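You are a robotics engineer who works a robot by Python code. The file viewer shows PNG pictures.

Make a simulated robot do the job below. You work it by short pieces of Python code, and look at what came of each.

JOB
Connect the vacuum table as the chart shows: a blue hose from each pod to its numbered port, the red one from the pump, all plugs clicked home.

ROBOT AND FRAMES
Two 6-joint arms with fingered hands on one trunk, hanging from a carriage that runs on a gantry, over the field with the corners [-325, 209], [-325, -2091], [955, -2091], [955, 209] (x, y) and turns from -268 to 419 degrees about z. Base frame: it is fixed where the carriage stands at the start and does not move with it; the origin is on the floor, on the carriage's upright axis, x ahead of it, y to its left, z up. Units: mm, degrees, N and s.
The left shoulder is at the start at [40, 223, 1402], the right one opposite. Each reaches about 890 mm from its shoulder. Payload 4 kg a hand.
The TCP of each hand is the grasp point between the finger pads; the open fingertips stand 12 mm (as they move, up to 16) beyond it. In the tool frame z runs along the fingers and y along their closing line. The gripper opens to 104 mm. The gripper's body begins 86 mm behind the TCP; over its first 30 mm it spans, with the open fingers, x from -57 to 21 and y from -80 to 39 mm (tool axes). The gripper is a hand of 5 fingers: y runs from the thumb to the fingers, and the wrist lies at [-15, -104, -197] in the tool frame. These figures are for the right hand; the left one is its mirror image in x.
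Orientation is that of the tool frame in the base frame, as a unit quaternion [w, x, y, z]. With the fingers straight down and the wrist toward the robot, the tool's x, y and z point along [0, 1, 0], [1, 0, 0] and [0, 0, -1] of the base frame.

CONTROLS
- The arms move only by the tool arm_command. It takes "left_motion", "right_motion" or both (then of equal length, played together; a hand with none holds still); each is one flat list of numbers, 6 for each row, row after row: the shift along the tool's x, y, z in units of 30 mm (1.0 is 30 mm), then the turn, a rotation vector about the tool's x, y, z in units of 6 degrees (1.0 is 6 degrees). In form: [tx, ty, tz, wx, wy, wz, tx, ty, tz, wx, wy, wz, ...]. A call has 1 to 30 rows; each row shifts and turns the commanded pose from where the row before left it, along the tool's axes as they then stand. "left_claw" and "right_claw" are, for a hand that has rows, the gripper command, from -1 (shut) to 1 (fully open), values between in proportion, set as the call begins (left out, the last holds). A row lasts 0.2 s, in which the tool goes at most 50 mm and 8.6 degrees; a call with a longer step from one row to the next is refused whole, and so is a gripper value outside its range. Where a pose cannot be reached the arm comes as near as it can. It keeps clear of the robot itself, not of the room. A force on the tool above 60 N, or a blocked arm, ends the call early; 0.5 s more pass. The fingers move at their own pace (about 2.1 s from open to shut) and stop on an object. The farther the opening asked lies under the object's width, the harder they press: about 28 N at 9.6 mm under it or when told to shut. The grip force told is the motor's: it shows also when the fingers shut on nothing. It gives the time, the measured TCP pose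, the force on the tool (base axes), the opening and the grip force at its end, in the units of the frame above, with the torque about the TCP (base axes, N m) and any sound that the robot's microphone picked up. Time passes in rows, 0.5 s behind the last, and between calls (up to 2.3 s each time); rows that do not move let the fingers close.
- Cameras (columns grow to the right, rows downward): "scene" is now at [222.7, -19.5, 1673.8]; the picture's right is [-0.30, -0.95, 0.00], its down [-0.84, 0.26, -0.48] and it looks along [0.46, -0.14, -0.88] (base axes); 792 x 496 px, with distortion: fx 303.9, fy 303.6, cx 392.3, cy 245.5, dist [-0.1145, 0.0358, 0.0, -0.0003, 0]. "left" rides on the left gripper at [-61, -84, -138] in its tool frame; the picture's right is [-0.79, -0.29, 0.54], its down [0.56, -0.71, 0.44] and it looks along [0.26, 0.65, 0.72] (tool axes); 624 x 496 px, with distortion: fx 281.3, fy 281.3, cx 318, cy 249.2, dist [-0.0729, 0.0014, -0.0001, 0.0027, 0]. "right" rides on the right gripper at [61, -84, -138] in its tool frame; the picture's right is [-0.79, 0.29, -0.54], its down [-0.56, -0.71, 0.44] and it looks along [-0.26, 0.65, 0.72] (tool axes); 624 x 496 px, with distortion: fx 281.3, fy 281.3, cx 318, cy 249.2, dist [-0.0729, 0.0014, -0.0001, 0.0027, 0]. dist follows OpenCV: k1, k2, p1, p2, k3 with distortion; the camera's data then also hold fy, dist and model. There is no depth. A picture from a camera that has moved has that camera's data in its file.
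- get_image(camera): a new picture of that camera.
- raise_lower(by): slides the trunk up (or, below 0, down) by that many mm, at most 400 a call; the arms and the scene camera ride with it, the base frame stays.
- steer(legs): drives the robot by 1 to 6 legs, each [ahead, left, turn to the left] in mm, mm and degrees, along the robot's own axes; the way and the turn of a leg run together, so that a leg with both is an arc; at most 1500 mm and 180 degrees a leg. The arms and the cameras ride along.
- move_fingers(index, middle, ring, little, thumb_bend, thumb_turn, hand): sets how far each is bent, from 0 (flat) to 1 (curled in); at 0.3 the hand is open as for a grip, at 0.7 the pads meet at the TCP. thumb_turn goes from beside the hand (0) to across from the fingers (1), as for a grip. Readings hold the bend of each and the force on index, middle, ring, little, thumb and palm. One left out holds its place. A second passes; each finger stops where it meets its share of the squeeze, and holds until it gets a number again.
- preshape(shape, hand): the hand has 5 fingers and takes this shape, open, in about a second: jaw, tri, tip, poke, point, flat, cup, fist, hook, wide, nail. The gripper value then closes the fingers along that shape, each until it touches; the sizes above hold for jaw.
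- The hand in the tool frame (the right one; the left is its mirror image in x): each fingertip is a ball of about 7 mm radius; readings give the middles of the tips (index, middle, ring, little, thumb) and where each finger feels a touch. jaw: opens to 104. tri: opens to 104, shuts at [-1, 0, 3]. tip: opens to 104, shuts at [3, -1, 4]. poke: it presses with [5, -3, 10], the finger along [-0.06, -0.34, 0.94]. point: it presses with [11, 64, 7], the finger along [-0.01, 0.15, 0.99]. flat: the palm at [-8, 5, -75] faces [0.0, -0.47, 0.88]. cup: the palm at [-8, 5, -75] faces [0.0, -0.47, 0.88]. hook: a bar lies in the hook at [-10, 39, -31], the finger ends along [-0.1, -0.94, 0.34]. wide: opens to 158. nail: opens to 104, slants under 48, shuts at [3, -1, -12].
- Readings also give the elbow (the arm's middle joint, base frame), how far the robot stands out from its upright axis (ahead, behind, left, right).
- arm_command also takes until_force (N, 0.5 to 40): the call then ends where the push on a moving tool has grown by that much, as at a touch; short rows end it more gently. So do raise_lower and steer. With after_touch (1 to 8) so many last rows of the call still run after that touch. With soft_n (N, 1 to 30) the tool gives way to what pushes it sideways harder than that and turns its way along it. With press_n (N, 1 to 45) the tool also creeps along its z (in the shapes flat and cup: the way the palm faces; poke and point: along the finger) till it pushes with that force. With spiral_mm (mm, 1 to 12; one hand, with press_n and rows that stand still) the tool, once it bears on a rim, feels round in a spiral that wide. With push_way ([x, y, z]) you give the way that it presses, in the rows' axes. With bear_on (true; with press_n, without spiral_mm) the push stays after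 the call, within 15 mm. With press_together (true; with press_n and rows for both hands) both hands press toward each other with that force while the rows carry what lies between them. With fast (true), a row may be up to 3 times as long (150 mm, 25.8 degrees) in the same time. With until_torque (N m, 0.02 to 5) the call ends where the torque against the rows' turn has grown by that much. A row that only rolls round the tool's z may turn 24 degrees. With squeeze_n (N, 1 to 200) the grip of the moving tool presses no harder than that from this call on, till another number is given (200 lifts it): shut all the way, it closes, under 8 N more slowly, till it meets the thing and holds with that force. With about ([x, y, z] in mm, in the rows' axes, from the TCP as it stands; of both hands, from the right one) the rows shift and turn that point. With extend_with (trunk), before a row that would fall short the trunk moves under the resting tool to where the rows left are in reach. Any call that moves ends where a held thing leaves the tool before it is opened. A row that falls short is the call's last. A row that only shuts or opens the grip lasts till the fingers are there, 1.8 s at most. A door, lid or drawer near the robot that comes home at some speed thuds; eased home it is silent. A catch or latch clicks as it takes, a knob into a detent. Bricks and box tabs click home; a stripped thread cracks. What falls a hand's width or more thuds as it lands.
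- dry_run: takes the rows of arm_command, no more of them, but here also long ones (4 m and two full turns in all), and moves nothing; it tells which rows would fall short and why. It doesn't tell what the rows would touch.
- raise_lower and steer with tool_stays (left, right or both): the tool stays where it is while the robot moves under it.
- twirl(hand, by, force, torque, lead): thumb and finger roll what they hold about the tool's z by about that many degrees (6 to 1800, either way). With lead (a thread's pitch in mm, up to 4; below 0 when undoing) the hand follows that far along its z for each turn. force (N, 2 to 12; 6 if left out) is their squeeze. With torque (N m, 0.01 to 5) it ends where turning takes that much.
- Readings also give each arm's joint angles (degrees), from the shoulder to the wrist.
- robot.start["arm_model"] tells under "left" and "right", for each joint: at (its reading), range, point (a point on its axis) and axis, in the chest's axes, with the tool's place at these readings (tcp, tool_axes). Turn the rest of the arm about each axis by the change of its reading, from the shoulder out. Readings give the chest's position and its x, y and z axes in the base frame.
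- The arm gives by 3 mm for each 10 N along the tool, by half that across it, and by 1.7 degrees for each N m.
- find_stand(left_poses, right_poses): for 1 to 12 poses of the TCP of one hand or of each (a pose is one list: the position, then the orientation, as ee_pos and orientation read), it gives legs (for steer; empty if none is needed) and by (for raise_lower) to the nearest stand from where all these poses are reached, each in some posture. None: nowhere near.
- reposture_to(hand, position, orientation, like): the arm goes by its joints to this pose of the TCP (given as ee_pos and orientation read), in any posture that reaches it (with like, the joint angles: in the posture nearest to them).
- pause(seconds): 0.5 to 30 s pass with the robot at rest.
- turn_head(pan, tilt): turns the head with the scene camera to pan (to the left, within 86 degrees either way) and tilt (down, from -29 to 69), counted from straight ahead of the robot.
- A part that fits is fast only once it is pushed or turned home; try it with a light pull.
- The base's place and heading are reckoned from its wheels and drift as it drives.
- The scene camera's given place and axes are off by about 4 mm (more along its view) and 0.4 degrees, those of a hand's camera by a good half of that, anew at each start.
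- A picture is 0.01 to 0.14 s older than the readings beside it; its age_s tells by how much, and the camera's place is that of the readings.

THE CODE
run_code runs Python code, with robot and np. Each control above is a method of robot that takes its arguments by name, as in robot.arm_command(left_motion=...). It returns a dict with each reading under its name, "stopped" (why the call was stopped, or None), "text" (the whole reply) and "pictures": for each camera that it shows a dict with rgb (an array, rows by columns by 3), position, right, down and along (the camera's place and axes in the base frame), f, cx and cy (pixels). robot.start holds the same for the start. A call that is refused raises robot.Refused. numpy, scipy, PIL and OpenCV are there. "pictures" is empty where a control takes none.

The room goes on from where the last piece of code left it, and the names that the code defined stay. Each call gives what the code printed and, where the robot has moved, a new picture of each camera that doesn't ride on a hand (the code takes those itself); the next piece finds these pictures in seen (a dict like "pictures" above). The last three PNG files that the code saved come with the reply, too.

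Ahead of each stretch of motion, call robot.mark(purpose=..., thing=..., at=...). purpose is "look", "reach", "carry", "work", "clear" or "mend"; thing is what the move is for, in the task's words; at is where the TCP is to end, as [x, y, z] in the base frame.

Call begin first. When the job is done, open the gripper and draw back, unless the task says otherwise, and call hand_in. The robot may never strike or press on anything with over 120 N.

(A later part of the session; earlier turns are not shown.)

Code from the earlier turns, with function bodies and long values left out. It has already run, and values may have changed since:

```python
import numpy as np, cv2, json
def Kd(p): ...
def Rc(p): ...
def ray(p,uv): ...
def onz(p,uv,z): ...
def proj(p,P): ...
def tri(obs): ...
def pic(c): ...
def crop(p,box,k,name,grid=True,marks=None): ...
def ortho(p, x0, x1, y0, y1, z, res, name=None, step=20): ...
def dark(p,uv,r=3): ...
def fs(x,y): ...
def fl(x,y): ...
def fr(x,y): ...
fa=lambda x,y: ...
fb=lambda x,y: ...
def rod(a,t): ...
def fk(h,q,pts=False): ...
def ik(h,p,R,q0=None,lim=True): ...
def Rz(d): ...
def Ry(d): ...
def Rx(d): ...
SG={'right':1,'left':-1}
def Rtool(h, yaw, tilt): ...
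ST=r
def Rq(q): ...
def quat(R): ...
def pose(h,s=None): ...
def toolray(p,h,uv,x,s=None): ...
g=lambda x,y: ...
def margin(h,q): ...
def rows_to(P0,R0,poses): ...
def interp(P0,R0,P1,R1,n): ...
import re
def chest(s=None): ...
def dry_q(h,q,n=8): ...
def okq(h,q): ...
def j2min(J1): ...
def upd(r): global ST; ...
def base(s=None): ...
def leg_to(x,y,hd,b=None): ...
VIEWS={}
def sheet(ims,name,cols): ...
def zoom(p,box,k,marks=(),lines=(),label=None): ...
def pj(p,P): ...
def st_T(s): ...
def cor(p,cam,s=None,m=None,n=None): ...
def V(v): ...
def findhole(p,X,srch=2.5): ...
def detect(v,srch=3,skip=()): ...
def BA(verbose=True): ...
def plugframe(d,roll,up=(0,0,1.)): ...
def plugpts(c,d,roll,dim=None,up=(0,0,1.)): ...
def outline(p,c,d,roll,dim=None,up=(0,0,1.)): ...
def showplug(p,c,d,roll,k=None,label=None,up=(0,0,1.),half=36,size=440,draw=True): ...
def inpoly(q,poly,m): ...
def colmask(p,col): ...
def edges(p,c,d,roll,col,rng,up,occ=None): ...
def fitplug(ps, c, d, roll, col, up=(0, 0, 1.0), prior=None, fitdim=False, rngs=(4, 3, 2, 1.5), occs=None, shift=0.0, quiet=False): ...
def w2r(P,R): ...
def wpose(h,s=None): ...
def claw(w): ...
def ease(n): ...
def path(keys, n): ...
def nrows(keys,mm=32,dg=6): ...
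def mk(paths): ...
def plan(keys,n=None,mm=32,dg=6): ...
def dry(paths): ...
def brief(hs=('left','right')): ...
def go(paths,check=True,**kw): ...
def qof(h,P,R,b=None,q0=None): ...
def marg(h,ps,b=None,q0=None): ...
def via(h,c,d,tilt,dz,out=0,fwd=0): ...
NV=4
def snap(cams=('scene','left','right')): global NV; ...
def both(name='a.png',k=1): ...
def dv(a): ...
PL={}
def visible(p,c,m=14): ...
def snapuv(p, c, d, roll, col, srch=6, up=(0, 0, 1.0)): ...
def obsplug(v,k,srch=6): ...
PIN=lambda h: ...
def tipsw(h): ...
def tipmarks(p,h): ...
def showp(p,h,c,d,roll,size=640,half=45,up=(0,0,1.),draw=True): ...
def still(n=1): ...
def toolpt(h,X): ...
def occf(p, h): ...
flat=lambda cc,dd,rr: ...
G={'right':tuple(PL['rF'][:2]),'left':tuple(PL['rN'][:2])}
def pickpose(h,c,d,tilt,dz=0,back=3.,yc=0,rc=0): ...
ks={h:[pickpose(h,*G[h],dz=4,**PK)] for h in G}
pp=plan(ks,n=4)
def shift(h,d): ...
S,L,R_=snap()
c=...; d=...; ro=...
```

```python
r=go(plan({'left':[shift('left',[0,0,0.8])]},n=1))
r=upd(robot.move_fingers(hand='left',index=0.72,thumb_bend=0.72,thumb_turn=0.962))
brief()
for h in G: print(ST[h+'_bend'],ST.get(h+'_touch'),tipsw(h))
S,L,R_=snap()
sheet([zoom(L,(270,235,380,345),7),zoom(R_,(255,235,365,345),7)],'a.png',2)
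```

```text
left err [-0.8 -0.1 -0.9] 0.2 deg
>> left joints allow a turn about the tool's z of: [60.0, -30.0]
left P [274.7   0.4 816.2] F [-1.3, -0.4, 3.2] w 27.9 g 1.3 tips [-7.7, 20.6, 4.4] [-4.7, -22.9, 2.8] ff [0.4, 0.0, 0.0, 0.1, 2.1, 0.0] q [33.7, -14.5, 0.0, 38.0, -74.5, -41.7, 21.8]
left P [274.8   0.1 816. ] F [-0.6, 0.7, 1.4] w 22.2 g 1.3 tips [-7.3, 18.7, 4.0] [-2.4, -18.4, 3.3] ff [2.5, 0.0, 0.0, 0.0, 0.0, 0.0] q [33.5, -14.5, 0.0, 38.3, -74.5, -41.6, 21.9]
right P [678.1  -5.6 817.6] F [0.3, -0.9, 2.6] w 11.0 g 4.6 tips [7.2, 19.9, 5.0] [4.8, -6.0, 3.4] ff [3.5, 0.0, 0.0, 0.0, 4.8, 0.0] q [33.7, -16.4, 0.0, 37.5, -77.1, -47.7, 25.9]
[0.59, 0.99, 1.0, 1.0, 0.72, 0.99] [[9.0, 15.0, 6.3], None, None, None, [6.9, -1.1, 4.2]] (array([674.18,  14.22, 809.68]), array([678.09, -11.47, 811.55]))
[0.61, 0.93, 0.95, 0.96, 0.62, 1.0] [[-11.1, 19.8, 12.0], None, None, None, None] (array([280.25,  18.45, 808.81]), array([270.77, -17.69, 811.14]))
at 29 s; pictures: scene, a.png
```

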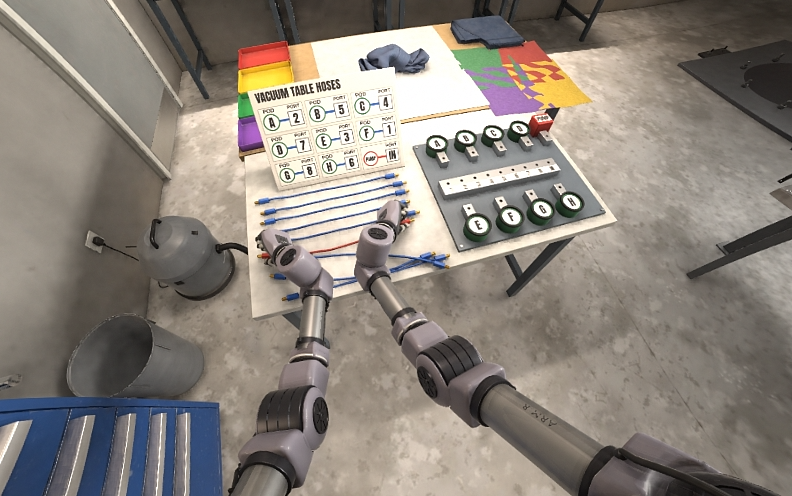

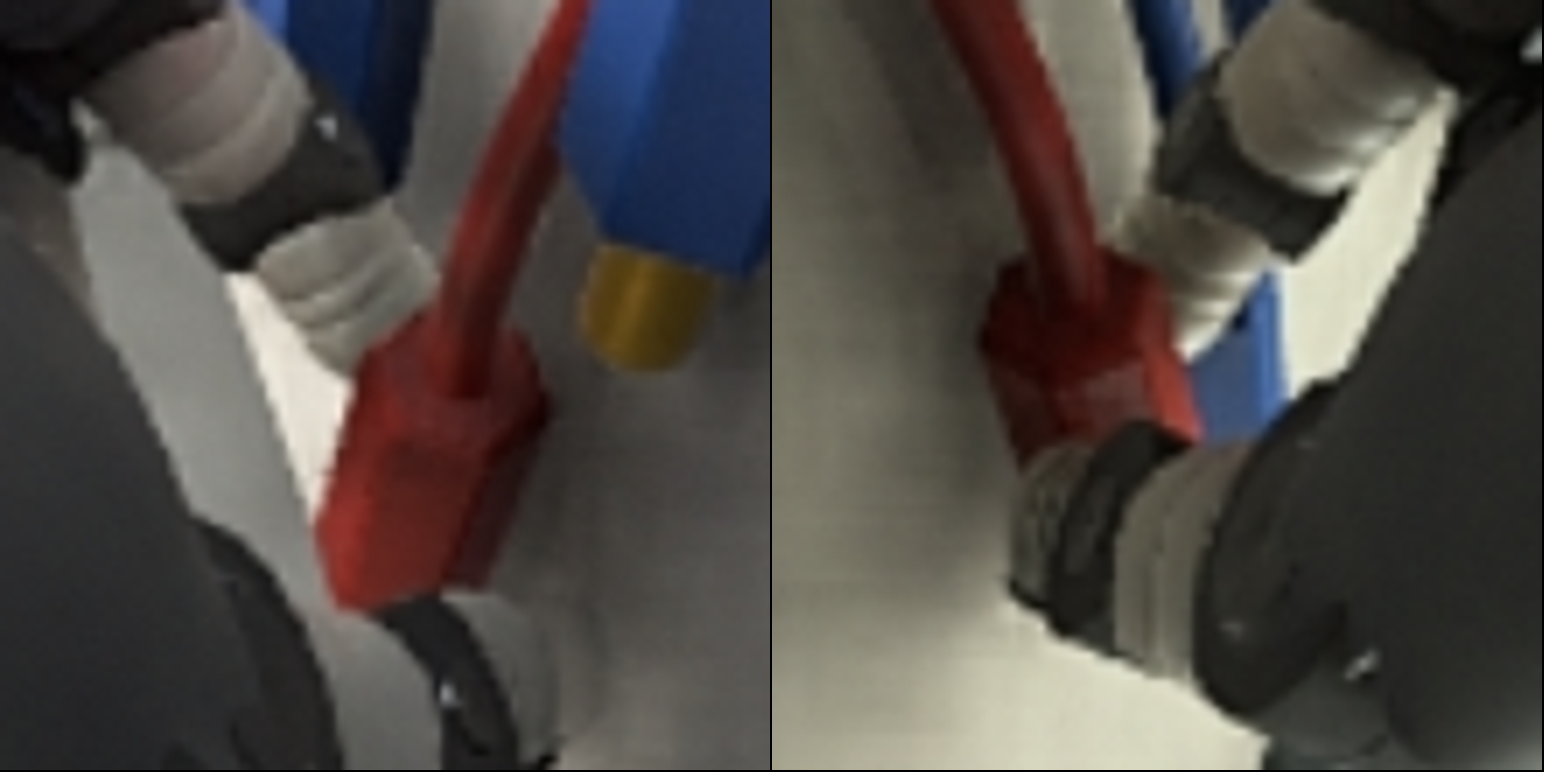

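```python
r=upd(robot.move_fingers(hand='left',index=0.72,thumb_bend=0.74,thumb_turn=0.955))
brief()
for h in G: print(ST[h+'_bend'],ST.get(h+'_touch'),tipsw(h))
S,L,R_=snap()
sheet([zoom(L,(270,235,380,345),7),zoom(R_,(255,235,365,345),7)],'a.png',2)
```

```text
left P [275.4  -0.5 815.9] F [0.5, -1.9, 5.0] w 12.2 g 6.9 tips [-7.3, 19.3, 5.4] [-6.1, -6.6, 2.2] ff [7.7, 0.0, 0.0, 0.1, 5.4, 0.1] q [33.4, -14.5, 0.0, 38.5, -74.4, -41.7, 21.6]
right P [678.   -5.7 817.6] F [0.6, -1.5, 3.3] w 11.0 g 4.3 tips [7.2, 19.9, 5.0] [4.6, -5.3, 2.2] ff [3.8, 0.0, 0.0, 0.0, 4.8, 0.0] q [33.7, -16.4, 0.0, 37.5, -77.1, -47.6, 26.0]
[0.59, 0.99, 1.0, 1.0, 0.72, 0.99] [[8.1, 15.6, 6.3], None, None, None, [6.6, -0.5, 5.3]] (array([674.09,  14.12, 809.67]), array([677.18, -11.01, 812.54]))
[0.59, 0.93, 0.95, 0.96, 0.67, 0.98] [[-9.1, 17.5, 9.9], None, None, None, [-7.1, -2.1, 3.5]] (array([279.96,  18.66, 807.79]), array([276.78,  -7.2 , 809.64]))
at 30 s; pictures: scene, a.png
```

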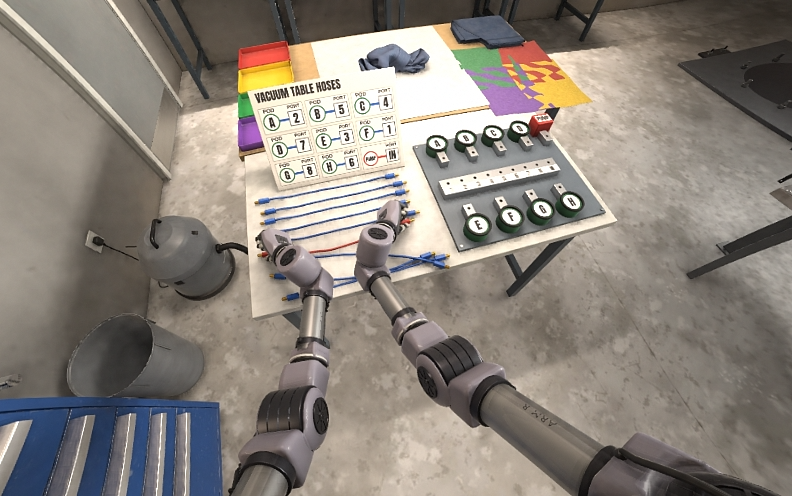

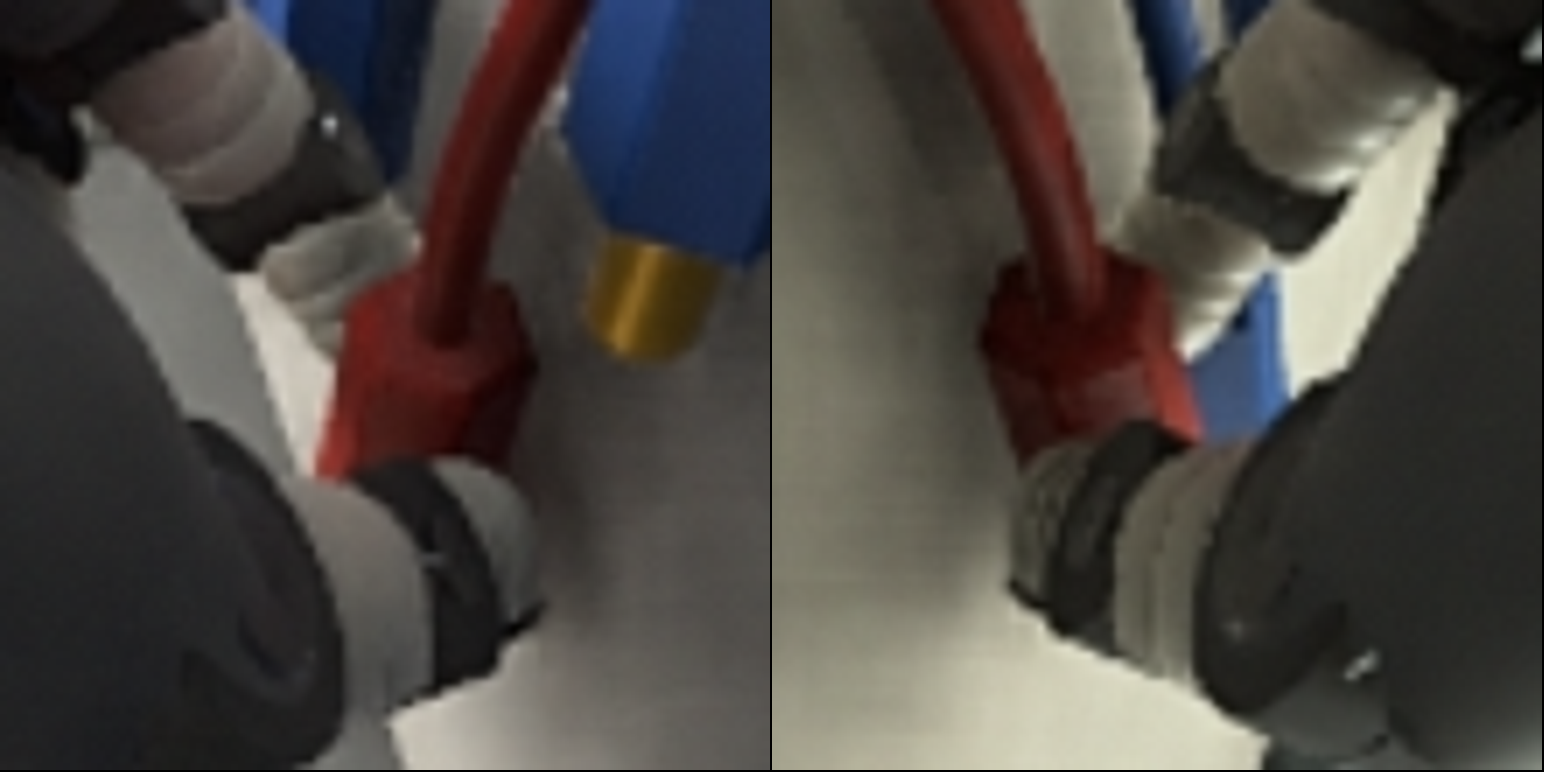

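```python
GR={}
def setgr(h,c,d,ro,up=(0,0,1.)):
    P,R=wpose(h);_,s,u=plugframe(d,ro,up);GR[h]=dict(c=R.T@(c-P),d=R.T@d,u=R.T@u);print(h,'in hand',GR[h]['c'].round(1),GR[h]['d'].round(3),GR[h]['u'].round(2))
def plugw(h):
    P,R=wpose(h);g=GR[h];return P+R@g['c'],R@g['d'],R@g['u']
def frame(d,n):
    d=d/np.linalg.norm(d);n=n-d*(n@d);n/=np.linalg.norm(n);return np.array([d,n,np.cross(d,n)]).T
def holdpose(h,c,yaw,pitch=90,roll=0):
    # plug centre at c; closing line heading yaw; pitch 0: plug level, pin outward; 90: pin down
    n=dv(yaw);d=dv(yaw-SG[h]*90)*np.cos(np.radians(pitch))-np.array([0,0,1.])*np.sin(np.radians(pitch))
    Fw=frame(d,n)
    if roll: Fw=rod(dv(yaw-90),roll)@Fw
    R=Fw@frame(GR[h]['d'],np.array([0,1.,0])).T
    return np.array(c,float)-R@GR[h]['c'],R
pr=lambda x:(lambda cc,dd,rr:[(cc[2]-807.4)/1,dd[2]/.05,(cc[0]-x)/2,rr/10])
c,d,ro=fitplug([R_],[679,1,807.6],dv(10),0,'red',prior=pr(679),rngs=(3,2,1.5));setgr('right',c,d,ro);i1=showp(R_,'right',c,d,ro,half=30)
c,d,ro=fitplug([L],[274,5,807.6],dv(170),0,'red',prior=pr(274),rngs=(3,2,1.5));setgr('left',c,d,ro);i0=showp(L,'left',c,d,ro,half=30)
sheet([i0,i1],'b.png',2)
C0={h:plugw(h)[0] for h in G};Y0={h:np.degrees(np.arctan2(plugw(h)[1][1],plugw(h)[1][0]))+SG[h]*90 for h in G};print(C0,Y0)
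ks={h:[shift(h,[-SG[h]*1,0,10]),holdpose(h,C0[h]+[-SG[h]*7,0,42],90+SG[h]*3,18)] for h in G}
pp=plan(ks,n=7)
for h in G: print(marg(h,pp[h]))
print(dry(pp))
```

```text
c [678.08   0.37 808.81] d [0.99 0.1  0.01] roll -4 n [40] sd [0.7 0.7 0.4 2.8 1.6 1.7] rms 0.60 
right in hand [6.  5.7 6.8] [-0.69 -0.03  0.72] [-0.72  0.11 -0.68]
c [275.22   5.88 809.03] d [-0.99  0.14 -0.01] roll 4 n [40] sd [0.7 0.8 0.4 2.9 1.4 1.7] rms 0.48 
left in hand [-4.3  5.9  5.9] [ 0.68 -0.04  0.73] [ 0.73  0.12 -0.67]
{'right': array([678.08,   0.37, 808.81]), 'left': array([275.22,   5.88, 809.03])} {'right': np.float64(95.94621718248581), 'left': np.float64(81.75642729291081)}
[(-0.6, 39, -48, 0.0), (-1.2, 43, -49, 0.0), (-1.5, 47, -50, 0.0), (-1.6, 51, -52, 0.0), (-1.2, 53, -54, 0.0), (-0.8, 55, -56, 0.0), (-0.4, 56, -56, 0.0)]
[(1.1, 40, -42, 0.0), (0.6, 43, -43, 0.0), (0.3, 47, -46, 0.0), (0.4, 50, -49, 0.0), (0.8, 51, -51, 0.0), (1.3, 53, -53, 0.0), (1.7, 53, -54, 0.0)]
(False, ["right hand would fall short: row 2, 3, 4, 5, 6 (row 2: the arm would meet the robot's body; short by 6.0 mm and 2.0 degrees; another posture of the arm reaches the last pose; with extend_with the robot looks for a place from which the rows are in reach)"])
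at 30 s; pictures: scene, b.png
```

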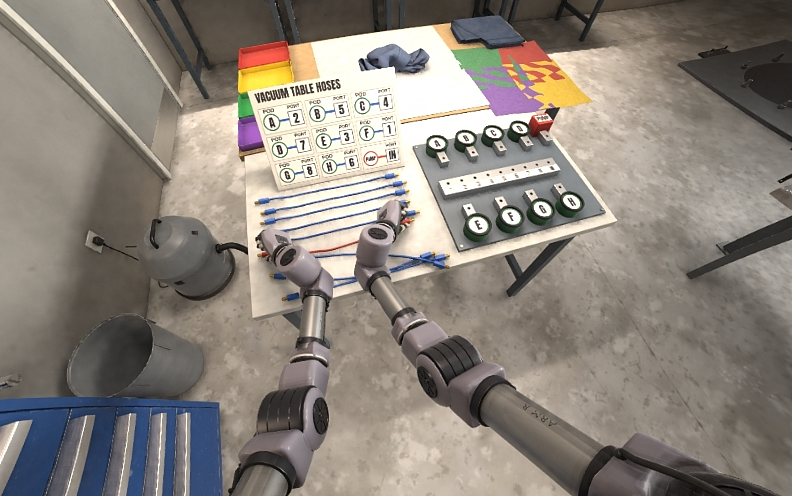

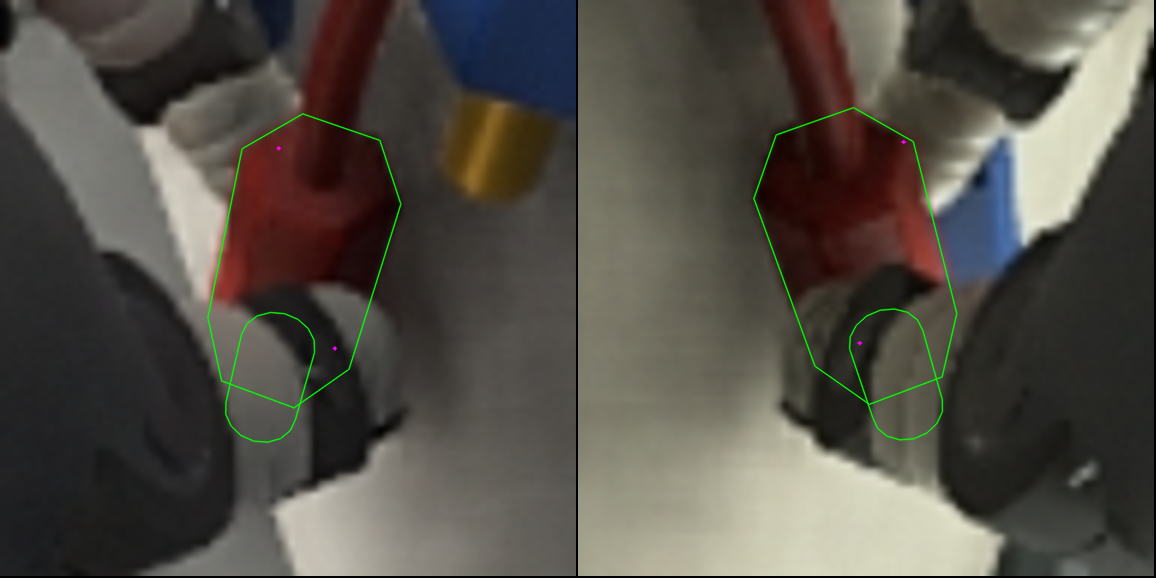

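```python
def arcx(a): a=np.radians(max(a,1e-3));return 203*(1-np.sin(a)/a)
def lk(h,pitch,up,fwd,yaw,extra=2): return holdpose(h,C0[h]+[-SG[h]*(arcx(pitch)+extra),fwd,up],yaw,pitch)
ks={h:[lk(h,6,10,2,90+SG[h]*3,1),lk(h,18,24,4,90),lk(h,35,42,4,90,3)] for h in G}
pp=plan(ks,n=9)
for h in G: print(marg(h,pp[h]))
robot.mark(purpose='carry',thing='red hose',at=[664,4,850])
r=go(pp)
if r:
    for h in G: print(ST[h+'_bend'],ST.get(h+'_touch'))
    S,L,R_=snap()
    sheet([zoom(L,(270,235,380,345),7),zoom(R_,(255,235,365,345),7)],'a.png',2);both('b.png',1.2);crop(S,(220,150,480,340),5,'c.png')
```

```text
[(0.0, 38, -48, 0.0), (0.2, 40, -50, 0.0), (0.4, 42, -51, 0.0), (0.6, 46, -53, 0.0), (1.0, 50, -55, 0.0), (1.5, 54, -57, 0.0), (2.2, 58, -58, 0.0), (2.8, 60, -60, 0.0), (3.2, 62, -60, 0.0)]
[(1.9, 38, -43, 0.0), (2.2, 37, -46, 0.0), (2.4, 39, -48, 0.0), (2.7, 43, -50, 0.0), (3.1, 47, -52, 0.0), (3.6, 51, -54, 0.0), (4.3, 54, -56, 0.0), (5.0, 57, -57, 0.0), (5.4, 58, -58, 0.0)]
STOPPED: stopped in row 5 (right hand): the held thing left the tool; the commanded pose is now the measured one
right err [  8.2  -1.4 -27.8] 24.8 deg
left err [-10.9  -3.6 -29.6] 25.1 deg
>> left joints allow a turn about the tool's z of: [60.0, -30.0]
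>> right joints allow a turn about the tool's z of: [40.0, -70.0]
>> stopped in row 5 (right hand): the held thing left the tool; the commanded pose is now the measured one
right P [675.6  -2.7 830.8] F [-0.8, -0.5, -0.8] w 5.4 g 0.1 tips [6.8, 14.8, 2.9] [5.7, -5.0, 2.1] ff [0.0, 0.0, 0.1, 0.0, 0.1, 0.0] q [35.6, -16.7, 0.0, 44.0, -59.4, -52.3, 16.9]
left P [276.5   0.3 827.9] F [0.2, -0.1, 0.4] w 11.6 g 4.2 tips [-8.1, 22.4, 5.6] [-6.3, -3.3, 1.8] ff [4.2, 0.1, 0.0, 0.0, 4.6, 0.1] q [37.7, -15.1, 0.0, 39.9, -58.6, -48.9, 15.6]
[0.63, 0.99, 1.0, 1.0, 0.73, 0.99] None
[0.57, 0.93, 0.95, 0.96, 0.73, 0.98] [[-9.6, 18.5, 5.7], None, None, None, [-8.6, 1.7, 3.4]]
at 31 s; pictures: scene, a.png, b.png, c.png
```

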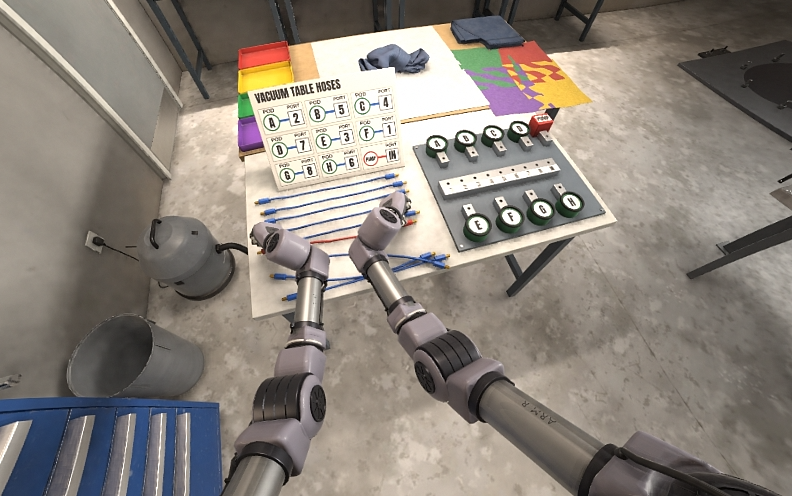

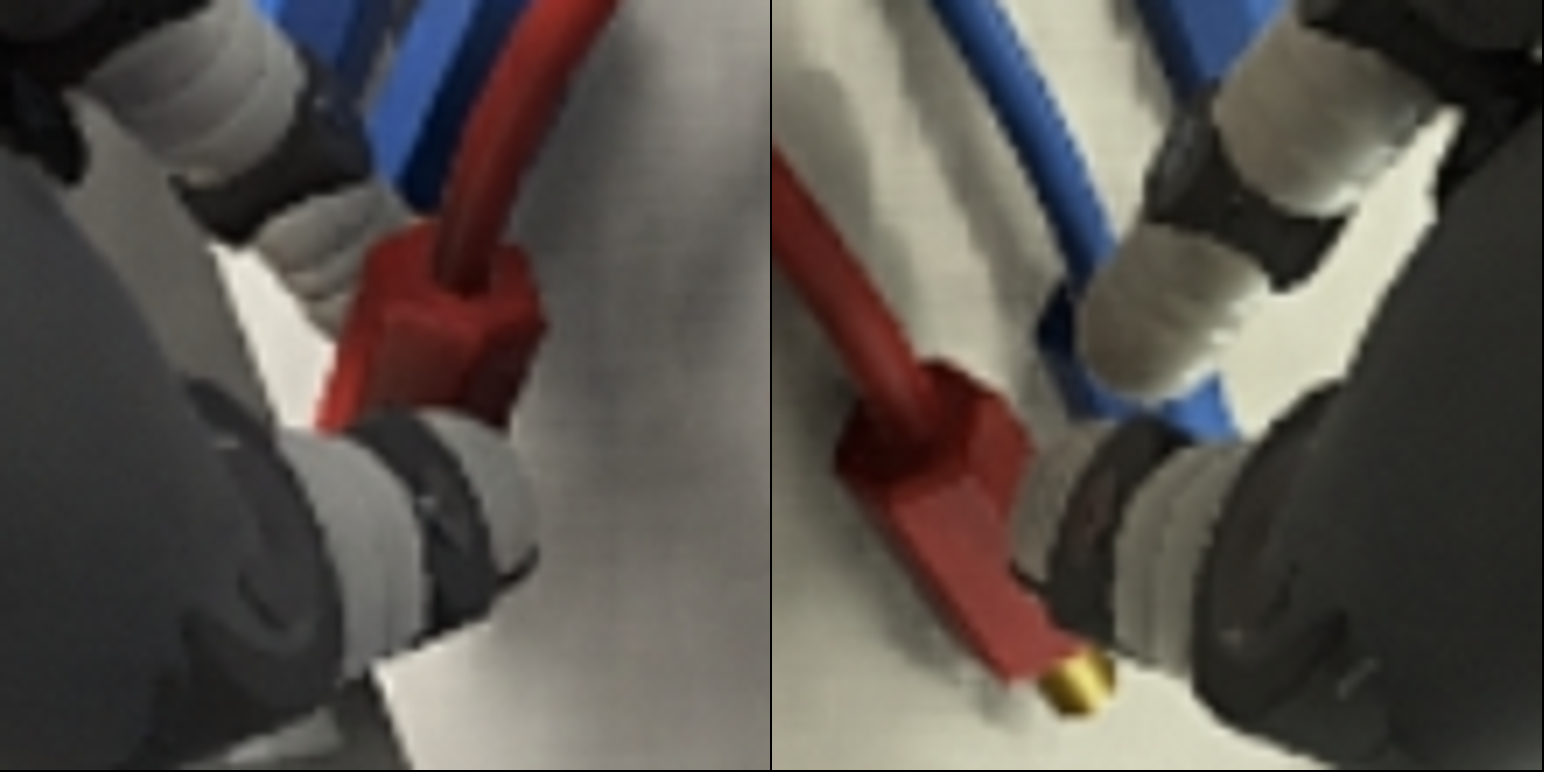

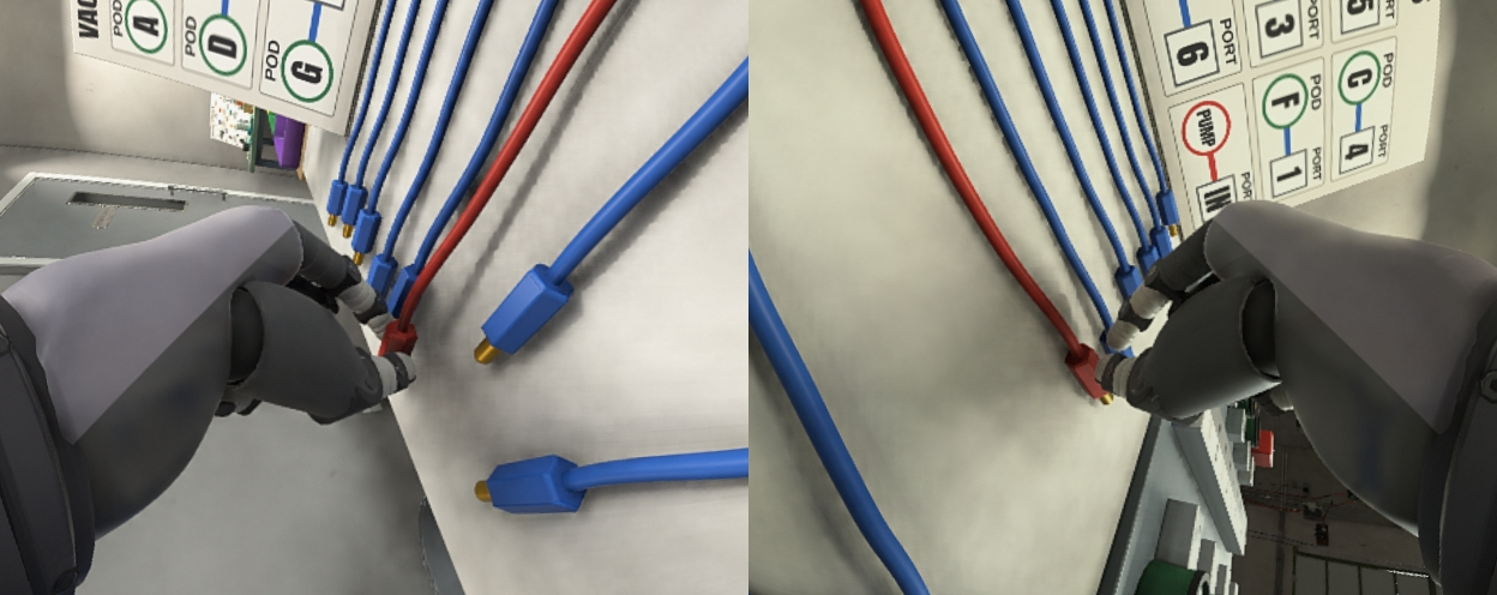

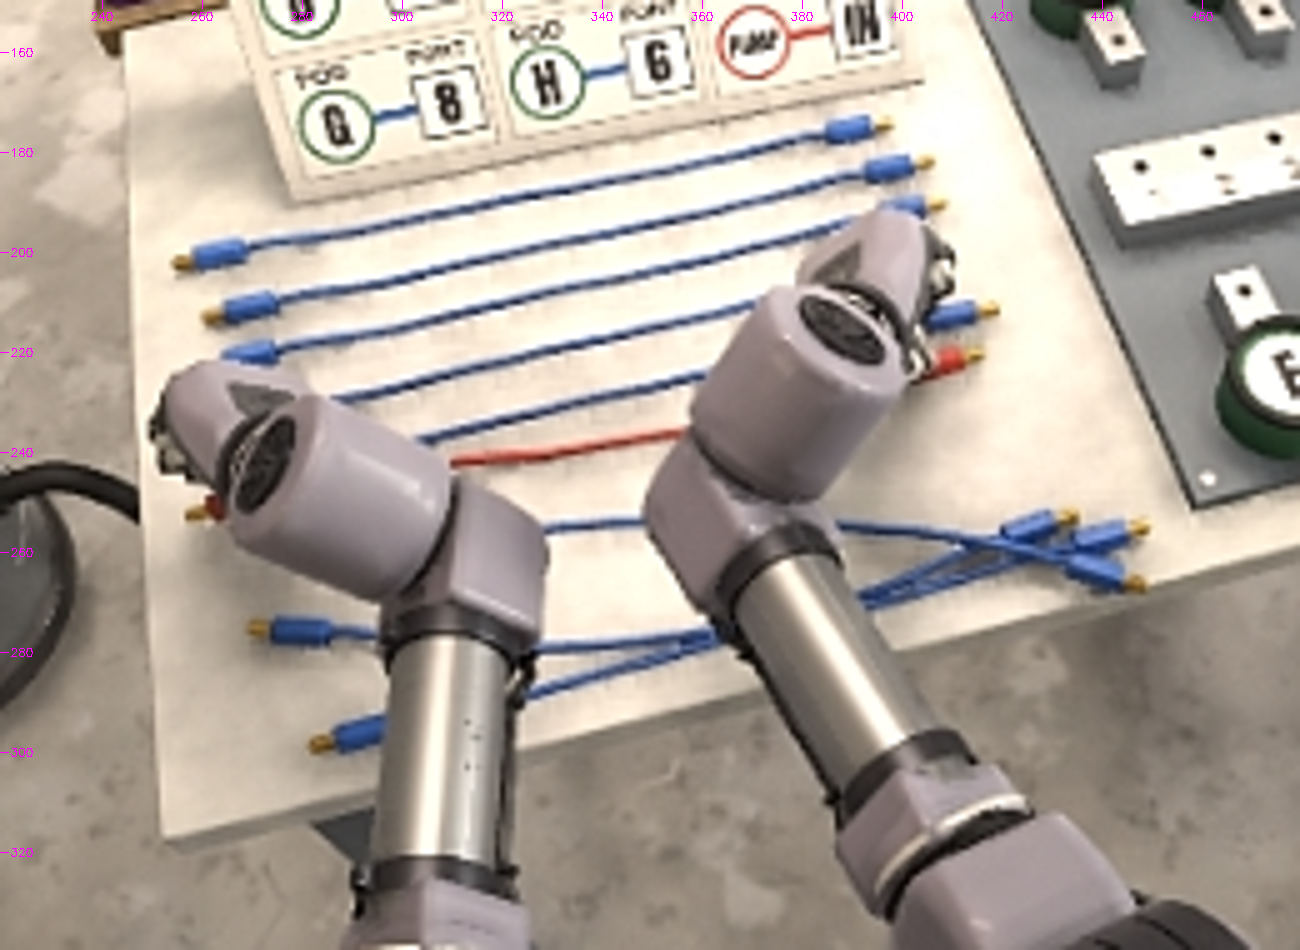

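```python
La=L
r=upd(robot.pause(seconds=4))
brief(['left']);print(ST['left_bend'],ST.get('left_touch'))
S,L,R_=snap()
sheet([zoom(La,(290,240,370,330),9),zoom(L,(290,240,370,330),9)],'a.png',2)
```

```text
left P [276.8   2.  828.1] F [-0.4, -0.2, -0.4] w 11.6 g 4.4 tips [-8.1, 22.4, 5.6] [-6.3, -3.3, 1.8] ff [4.1, 0.0, 0.0, 0.0, 4.4, 0.0] q [37.7, -15.1, 0.0, 39.9, -58.6, -48.8, 15.6]
[0.57, 0.93, 0.95, 0.96, 0.73, 0.98] [[-9.3, 17.9, 5.8], None, None, None, [-8.5, 2.2, 4.7]]
at 35 s; pictures: scene, a.png
```

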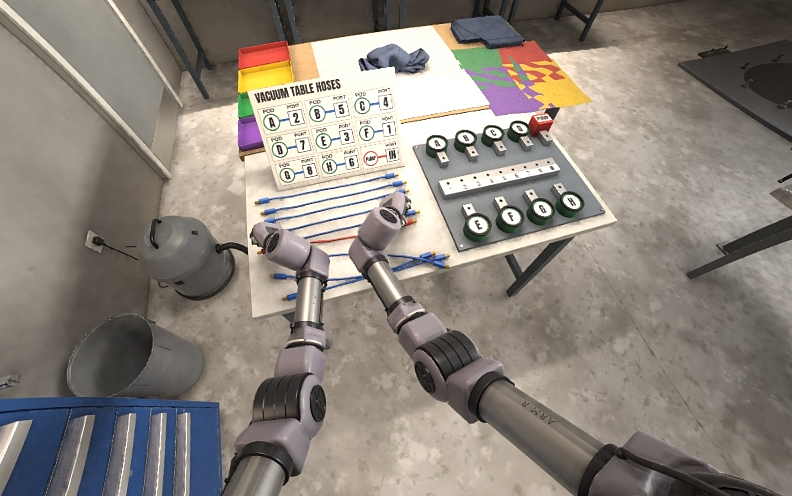

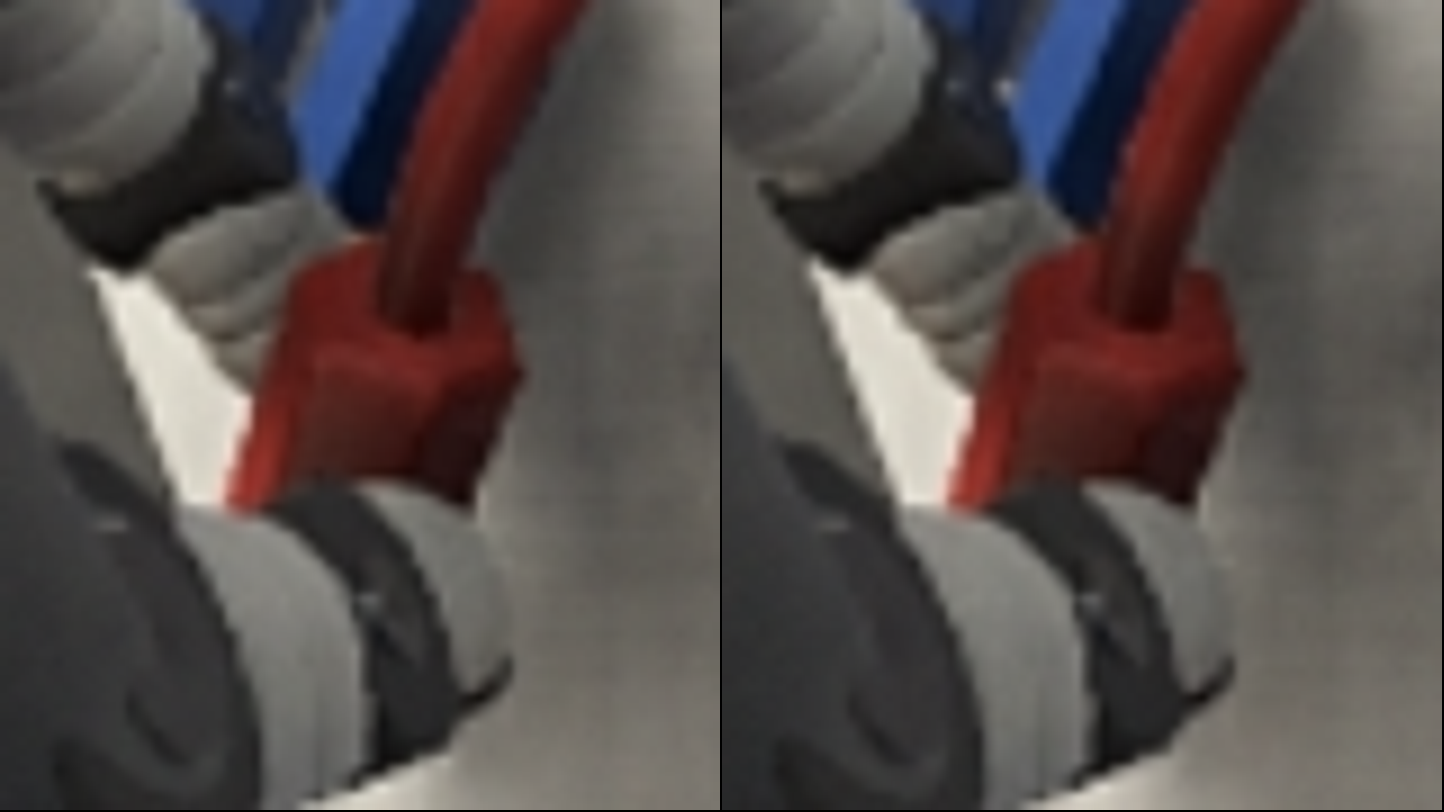

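```python
flat=lambda cc,dd,rr:[(cc[2]-807.1)/.7,dd[2]/.01,rr/3]
PL['rF'][:3]=fitplug([R_,S],[679,-2,807.1],dv(4),0,'red',prior=flat,rngs=(4,3,2,1.5),shift=.5)
sheet([showp(R_,'right',*PL['rF'][:3]),showplug(S,*PL['rF'][:3],size=600)],'b.png',2)
def pickpose(h,c,d,tilt,dz=0,back=3.,yc=0,rc=0):
    d=np.array([d[0],d[1],0]);d/=np.linalg.norm(d)
    yaw=np.degrees(np.arctan2(d[1],d[0]))+SG[h]*90
    R=Rz(yaw)@Ry(-rc)@Rz(-SG[h]*yc)@Rtool(h,0,-tilt)
    P=c-d*back-R@np.array([SG[h]*3.2,-.8,3.4])
    low=min((P+R@np.array([SG[h]*11,21,11.6]))[2],(P+R@np.array([SG[h]*4.7,-24.8,11.9]))[2])
    P[2]+=800-low+dz
    return P,R
for PK in [dict(tilt=50,yc=4,rc=6),dict(tilt=52,yc=4,rc=6.5),dict(tilt=52,yc=6,rc=6.5),dict(tilt=48,yc=4,rc=6)]:
    ks={'right':[pickpose('right',*PL['rF'][:2],dz=12,**PK),pickpose('right',*PL['rF'][:2],dz=1.5,**PK)]}
    pp=plan(ks,n=7);P,R=ks['right'][-1]
    print(PK,marg('right',pp['right']),dry(pp),(P+R@[5.7,12.5,3.3]).round(1),(P+R@[.3,-13.3,3.3]).round(1))
```

```text
c [684.5   -2.05 807.01] d [ 1.    0.05 -0.01] roll -0 n [55, 17] sd [0.7 0.6 0.5 0.4 0.4 1.2] rms 0.83 [-0.1  0.1 -0.3 -0.3]
{'tilt': 50, 'yc': 4, 'rc': 6} [(0.5, 42, -52, 0.0), (0.6, 39, -52, 0.0), (0.8, 36, -52, 0.0), (1.3, 32, -53, 0.0), (2.0, 27, -54, 0.0), (2.7, 22, -55, 0.0), (3.6, 18, -54, 0.0)] (True, ['every row is in reach']) [680.1  11.3 810.2] [683.  -14.9 811.6]
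{'tilt': 52, 'yc': 4, 'rc': 6.5} [(0.5, 41, -52, 0.0), (0.6, 39, -52, 0.0), (0.8, 35, -52, 0.0), (1.4, 30, -53, 0.0), (2.2, 24, -55, 0.0), (3.2, 19, -56, 0.0), (4.3, 13, -56, 0.0)] (True, ['every row is in reach']) [680.2  11.3 810.2] [682.9 -14.9 811.5]
{'tilt': 52, 'yc': 6, 'rc': 6.5} [(0.5, 41, -52, 0.0), (0.7, 38, -52, 0.0), (1.0, 34, -53, 0.0), (1.8, 28, -54, 0.0), (2.9, 21, -56, 0.0), (4.2, 13, -58, 0.0), (6.3, 3, -57, 0.0)] (True, ['every row is in reach']) [680.7  11.3 810.3] [682.5 -15.  811.5]
{'tilt': 48, 'yc': 4, 'rc': 6} [(0.5, 42, -52, 0.0), (0.6, 40, -52, 0.0), (0.7, 37, -52, 0.0), (1.1, 33, -52, 0.0), (1.7, 29, -53, 0.0), (2.2, 25, -54, 0.0), (2.9, 22, -53, 0.0)] (True, ['every row is in reach']) [680.1  11.3 810.4] [683.1 -14.9 811.7]
at 35 s; pictures: scene, b.png
```

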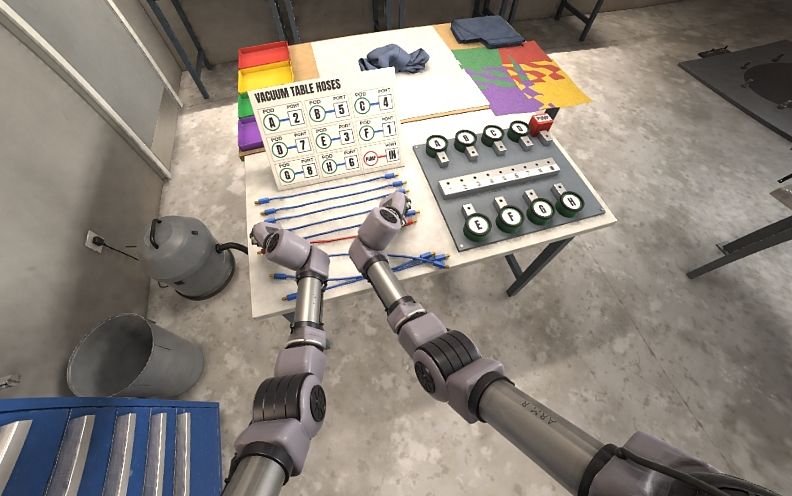

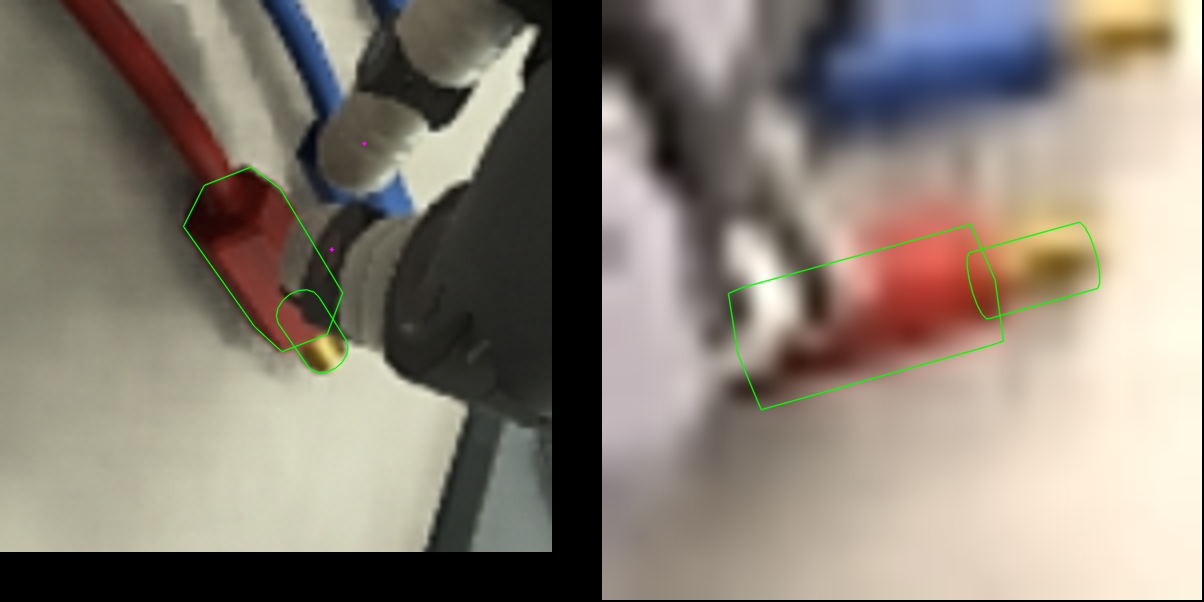

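```python
PK=dict(tilt=51,yc=4,rc=6.5)
c,d=PL['rF'][:2];c=c+[0,.4,0]
robot.mark(purpose='mend',thing='red hose plug',at=[682,-2,815])
pp=plan({'right':[pickpose('right',c,d,dz=15,**PK),pickpose('right',c,d,dz=1.5,back=4.5,**PK)]},n=8)
r=go(pp,right_claw=claw(24),squeeze_n=9)
if r and not r['stopped']:
    r=upd(robot.arm_command(right_motion=still(2),press_n=4,push_way=[0.78,-0.11,0.62]))
    print([l for l in r['text'].split('\n') if not re.match(r'(left_|right_|time_s|trunk travel|robot x|stands out|chest|head pan)',l)])
    brief(['right']);print(ST.get('right_touch'),tipsw('right'),ST.get('right_mean force'))
S,L,R_=snap()
sheet([showp(R_,'right',*PL['rF'][:3])],'b.png',1)
```

```text
right err [-0.3  0.2  1.1] 0.4 deg
>> right joints allow a turn about the tool's z of: [0.0, -60.0]
right P [679.1  -1.3 816.5] F [0.4, 0.8, 1.0] w 22.9 g 0.1 tips [7.8, 18.5, 4.1] [-0.4, -18.9, 3.9] ff [0.1, 0.0, 0.0, 0.1, 0.0, 0.1] q [42.8, -15.9, 0.0, 16.7, -90.3, -55.6, 49.8]
["right joints allow a turn about the tool's z of: [0.0, -60.0]"]
right P [679.5  -2.6 813.5] F [0.1, -1.5, 2.8] w 23.0 g 0.0 tips [7.3, 18.4, 4.3] [-0.4, -18.9, 3.9] ff [1.7, 0.0, 0.0, 0.1, 0.1, 0.0] q [43.7, -15.7, 0.0, 14.6, -90.9, -55.5, 51.4]
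[[11.2, 18.3, 12.0], None, None, None, None] (array([678.63,  16.6 , 807.26]), array([682.41, -21.25, 809.23])) [0.2, -0.01, 0.56]
at 38 s; pictures: scene, b.png
```

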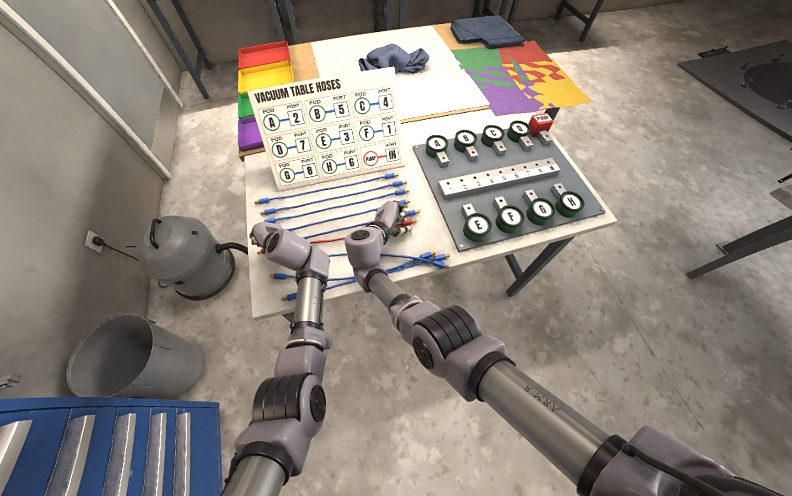

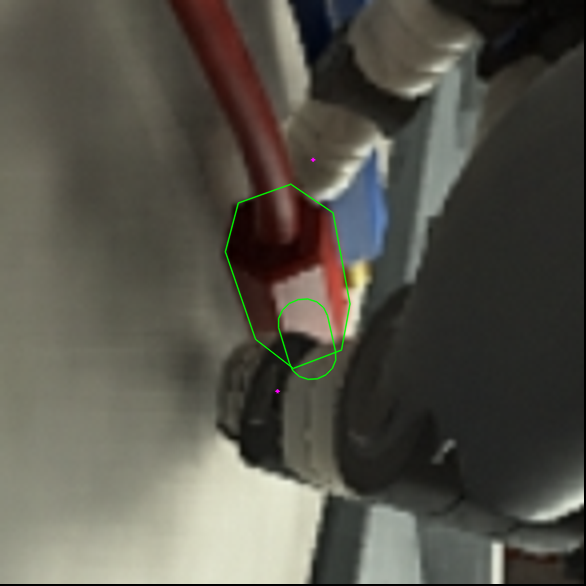

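```python
def rotabout(P,R,X,axis,deg):
    A=rod(axis,deg);return X+A@(P-X),A@R
def extra(r): return [l for l in r['text'].split('\n') if not re.match(r'(left_|right_|time_s|trunk travel|robot x|stands out|chest|head pan|(left|right) joints allow)',l)]
P,R=wpose('right');P2,R2=rotabout(P,R,tipsw('right')[0],[1,0,0],2.0)
m=mk({'right':[(P2,R2)]})['right_motion']
r=upd(robot.arm_command(right_motion=m+still(3),press_n=4,push_way=[0.78,-0.11,0.62]))
brief(['right']);print(extra(r),ST.get('right_touch'),tipsw('right'))
r=upd(robot.arm_command(right_motion=still(1),right_claw=-1,squeeze_n=9))
brief(['right']);print(extra(r),ST.get('right_touch'),tipsw('right'))
S,L,R_=snap()
sheet([zoom(R_,(255,235,365,345),7)],'b.png',1)
```

```text
right P [678.   -1.5 812. ] F [1.2, 0.0, 3.3] w 24.2 g 0.1 tips [7.3, 18.4, 4.3] [-0.9, -19.9, 3.3] ff [1.7, 0.0, 0.0, 0.1, 2.2, 0.0] q [42.7, -15.6, 0.0, 15.1, -93.6, -55.4, 54.5]
[] [[11.2, 19.2, 11.7], None, None, None, [2.7, -23.0, 12.8]] (array([677.16,  17.93, 806.5 ]), array([680.7 , -21.07, 807.62]))
right P [677.7  -0.3 813.2] F [0.2, 1.8, 3.9] w 13.5 g 0.7 tips [6.9, 15.6, 5.2] [-0.4, -14.5, 3.2] ff [4.2, 0.1, 0.1, 0.1, 0.6, 0.0] q [42.7, -15.6, 0.0, 15.1, -93.7, -55.3, 54.6]
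[] [[10.1, 14.9, 13.1], None, None, None, [0.7, -7.2, 4.6]] (array([677.71,  16.42, 807.12]), array([680.17, -14.45, 809.24]))
at 40 s; pictures: scene, b.png
```

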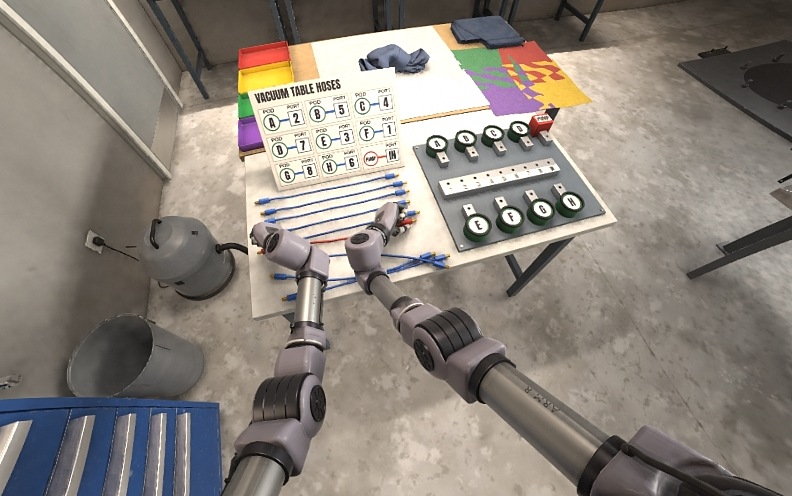

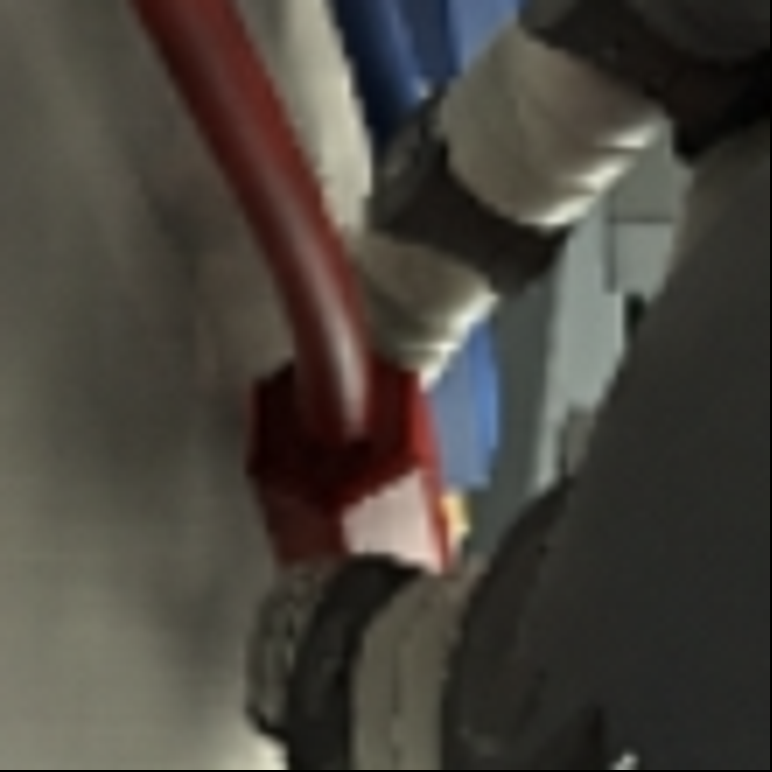

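```python
r=upd(robot.arm_command(right_motion=still(4),right_claw=-1))
brief(['right']);print(extra(r),ST.get('right_touch'),tipsw('right'))
S,L,R_=snap()
sheet([zoom(R_,(255,235,365,345),7)],'b.png',1)
```

```text
right P [677.9  -0.3 813.2] F [-0.3, 1.0, 4.2] w 10.8 g 9.0 tips [6.9, 12.7, 4.1] [-0.5, -12.6, 1.9] ff [10.7, 0.0, 0.0, 0.0, 7.4, 0.1] q [42.7, -15.6, 0.0, 15.2, -93.7, -55.3, 54.6]
[] [[7.0, 10.0, 8.2], None, None, None, [-1.5, -6.4, 1.9]] (array([677.  ,  13.46, 807.35]), array([679.45, -12.69, 810.43]))
at 41 s; pictures: scene, b.png
```

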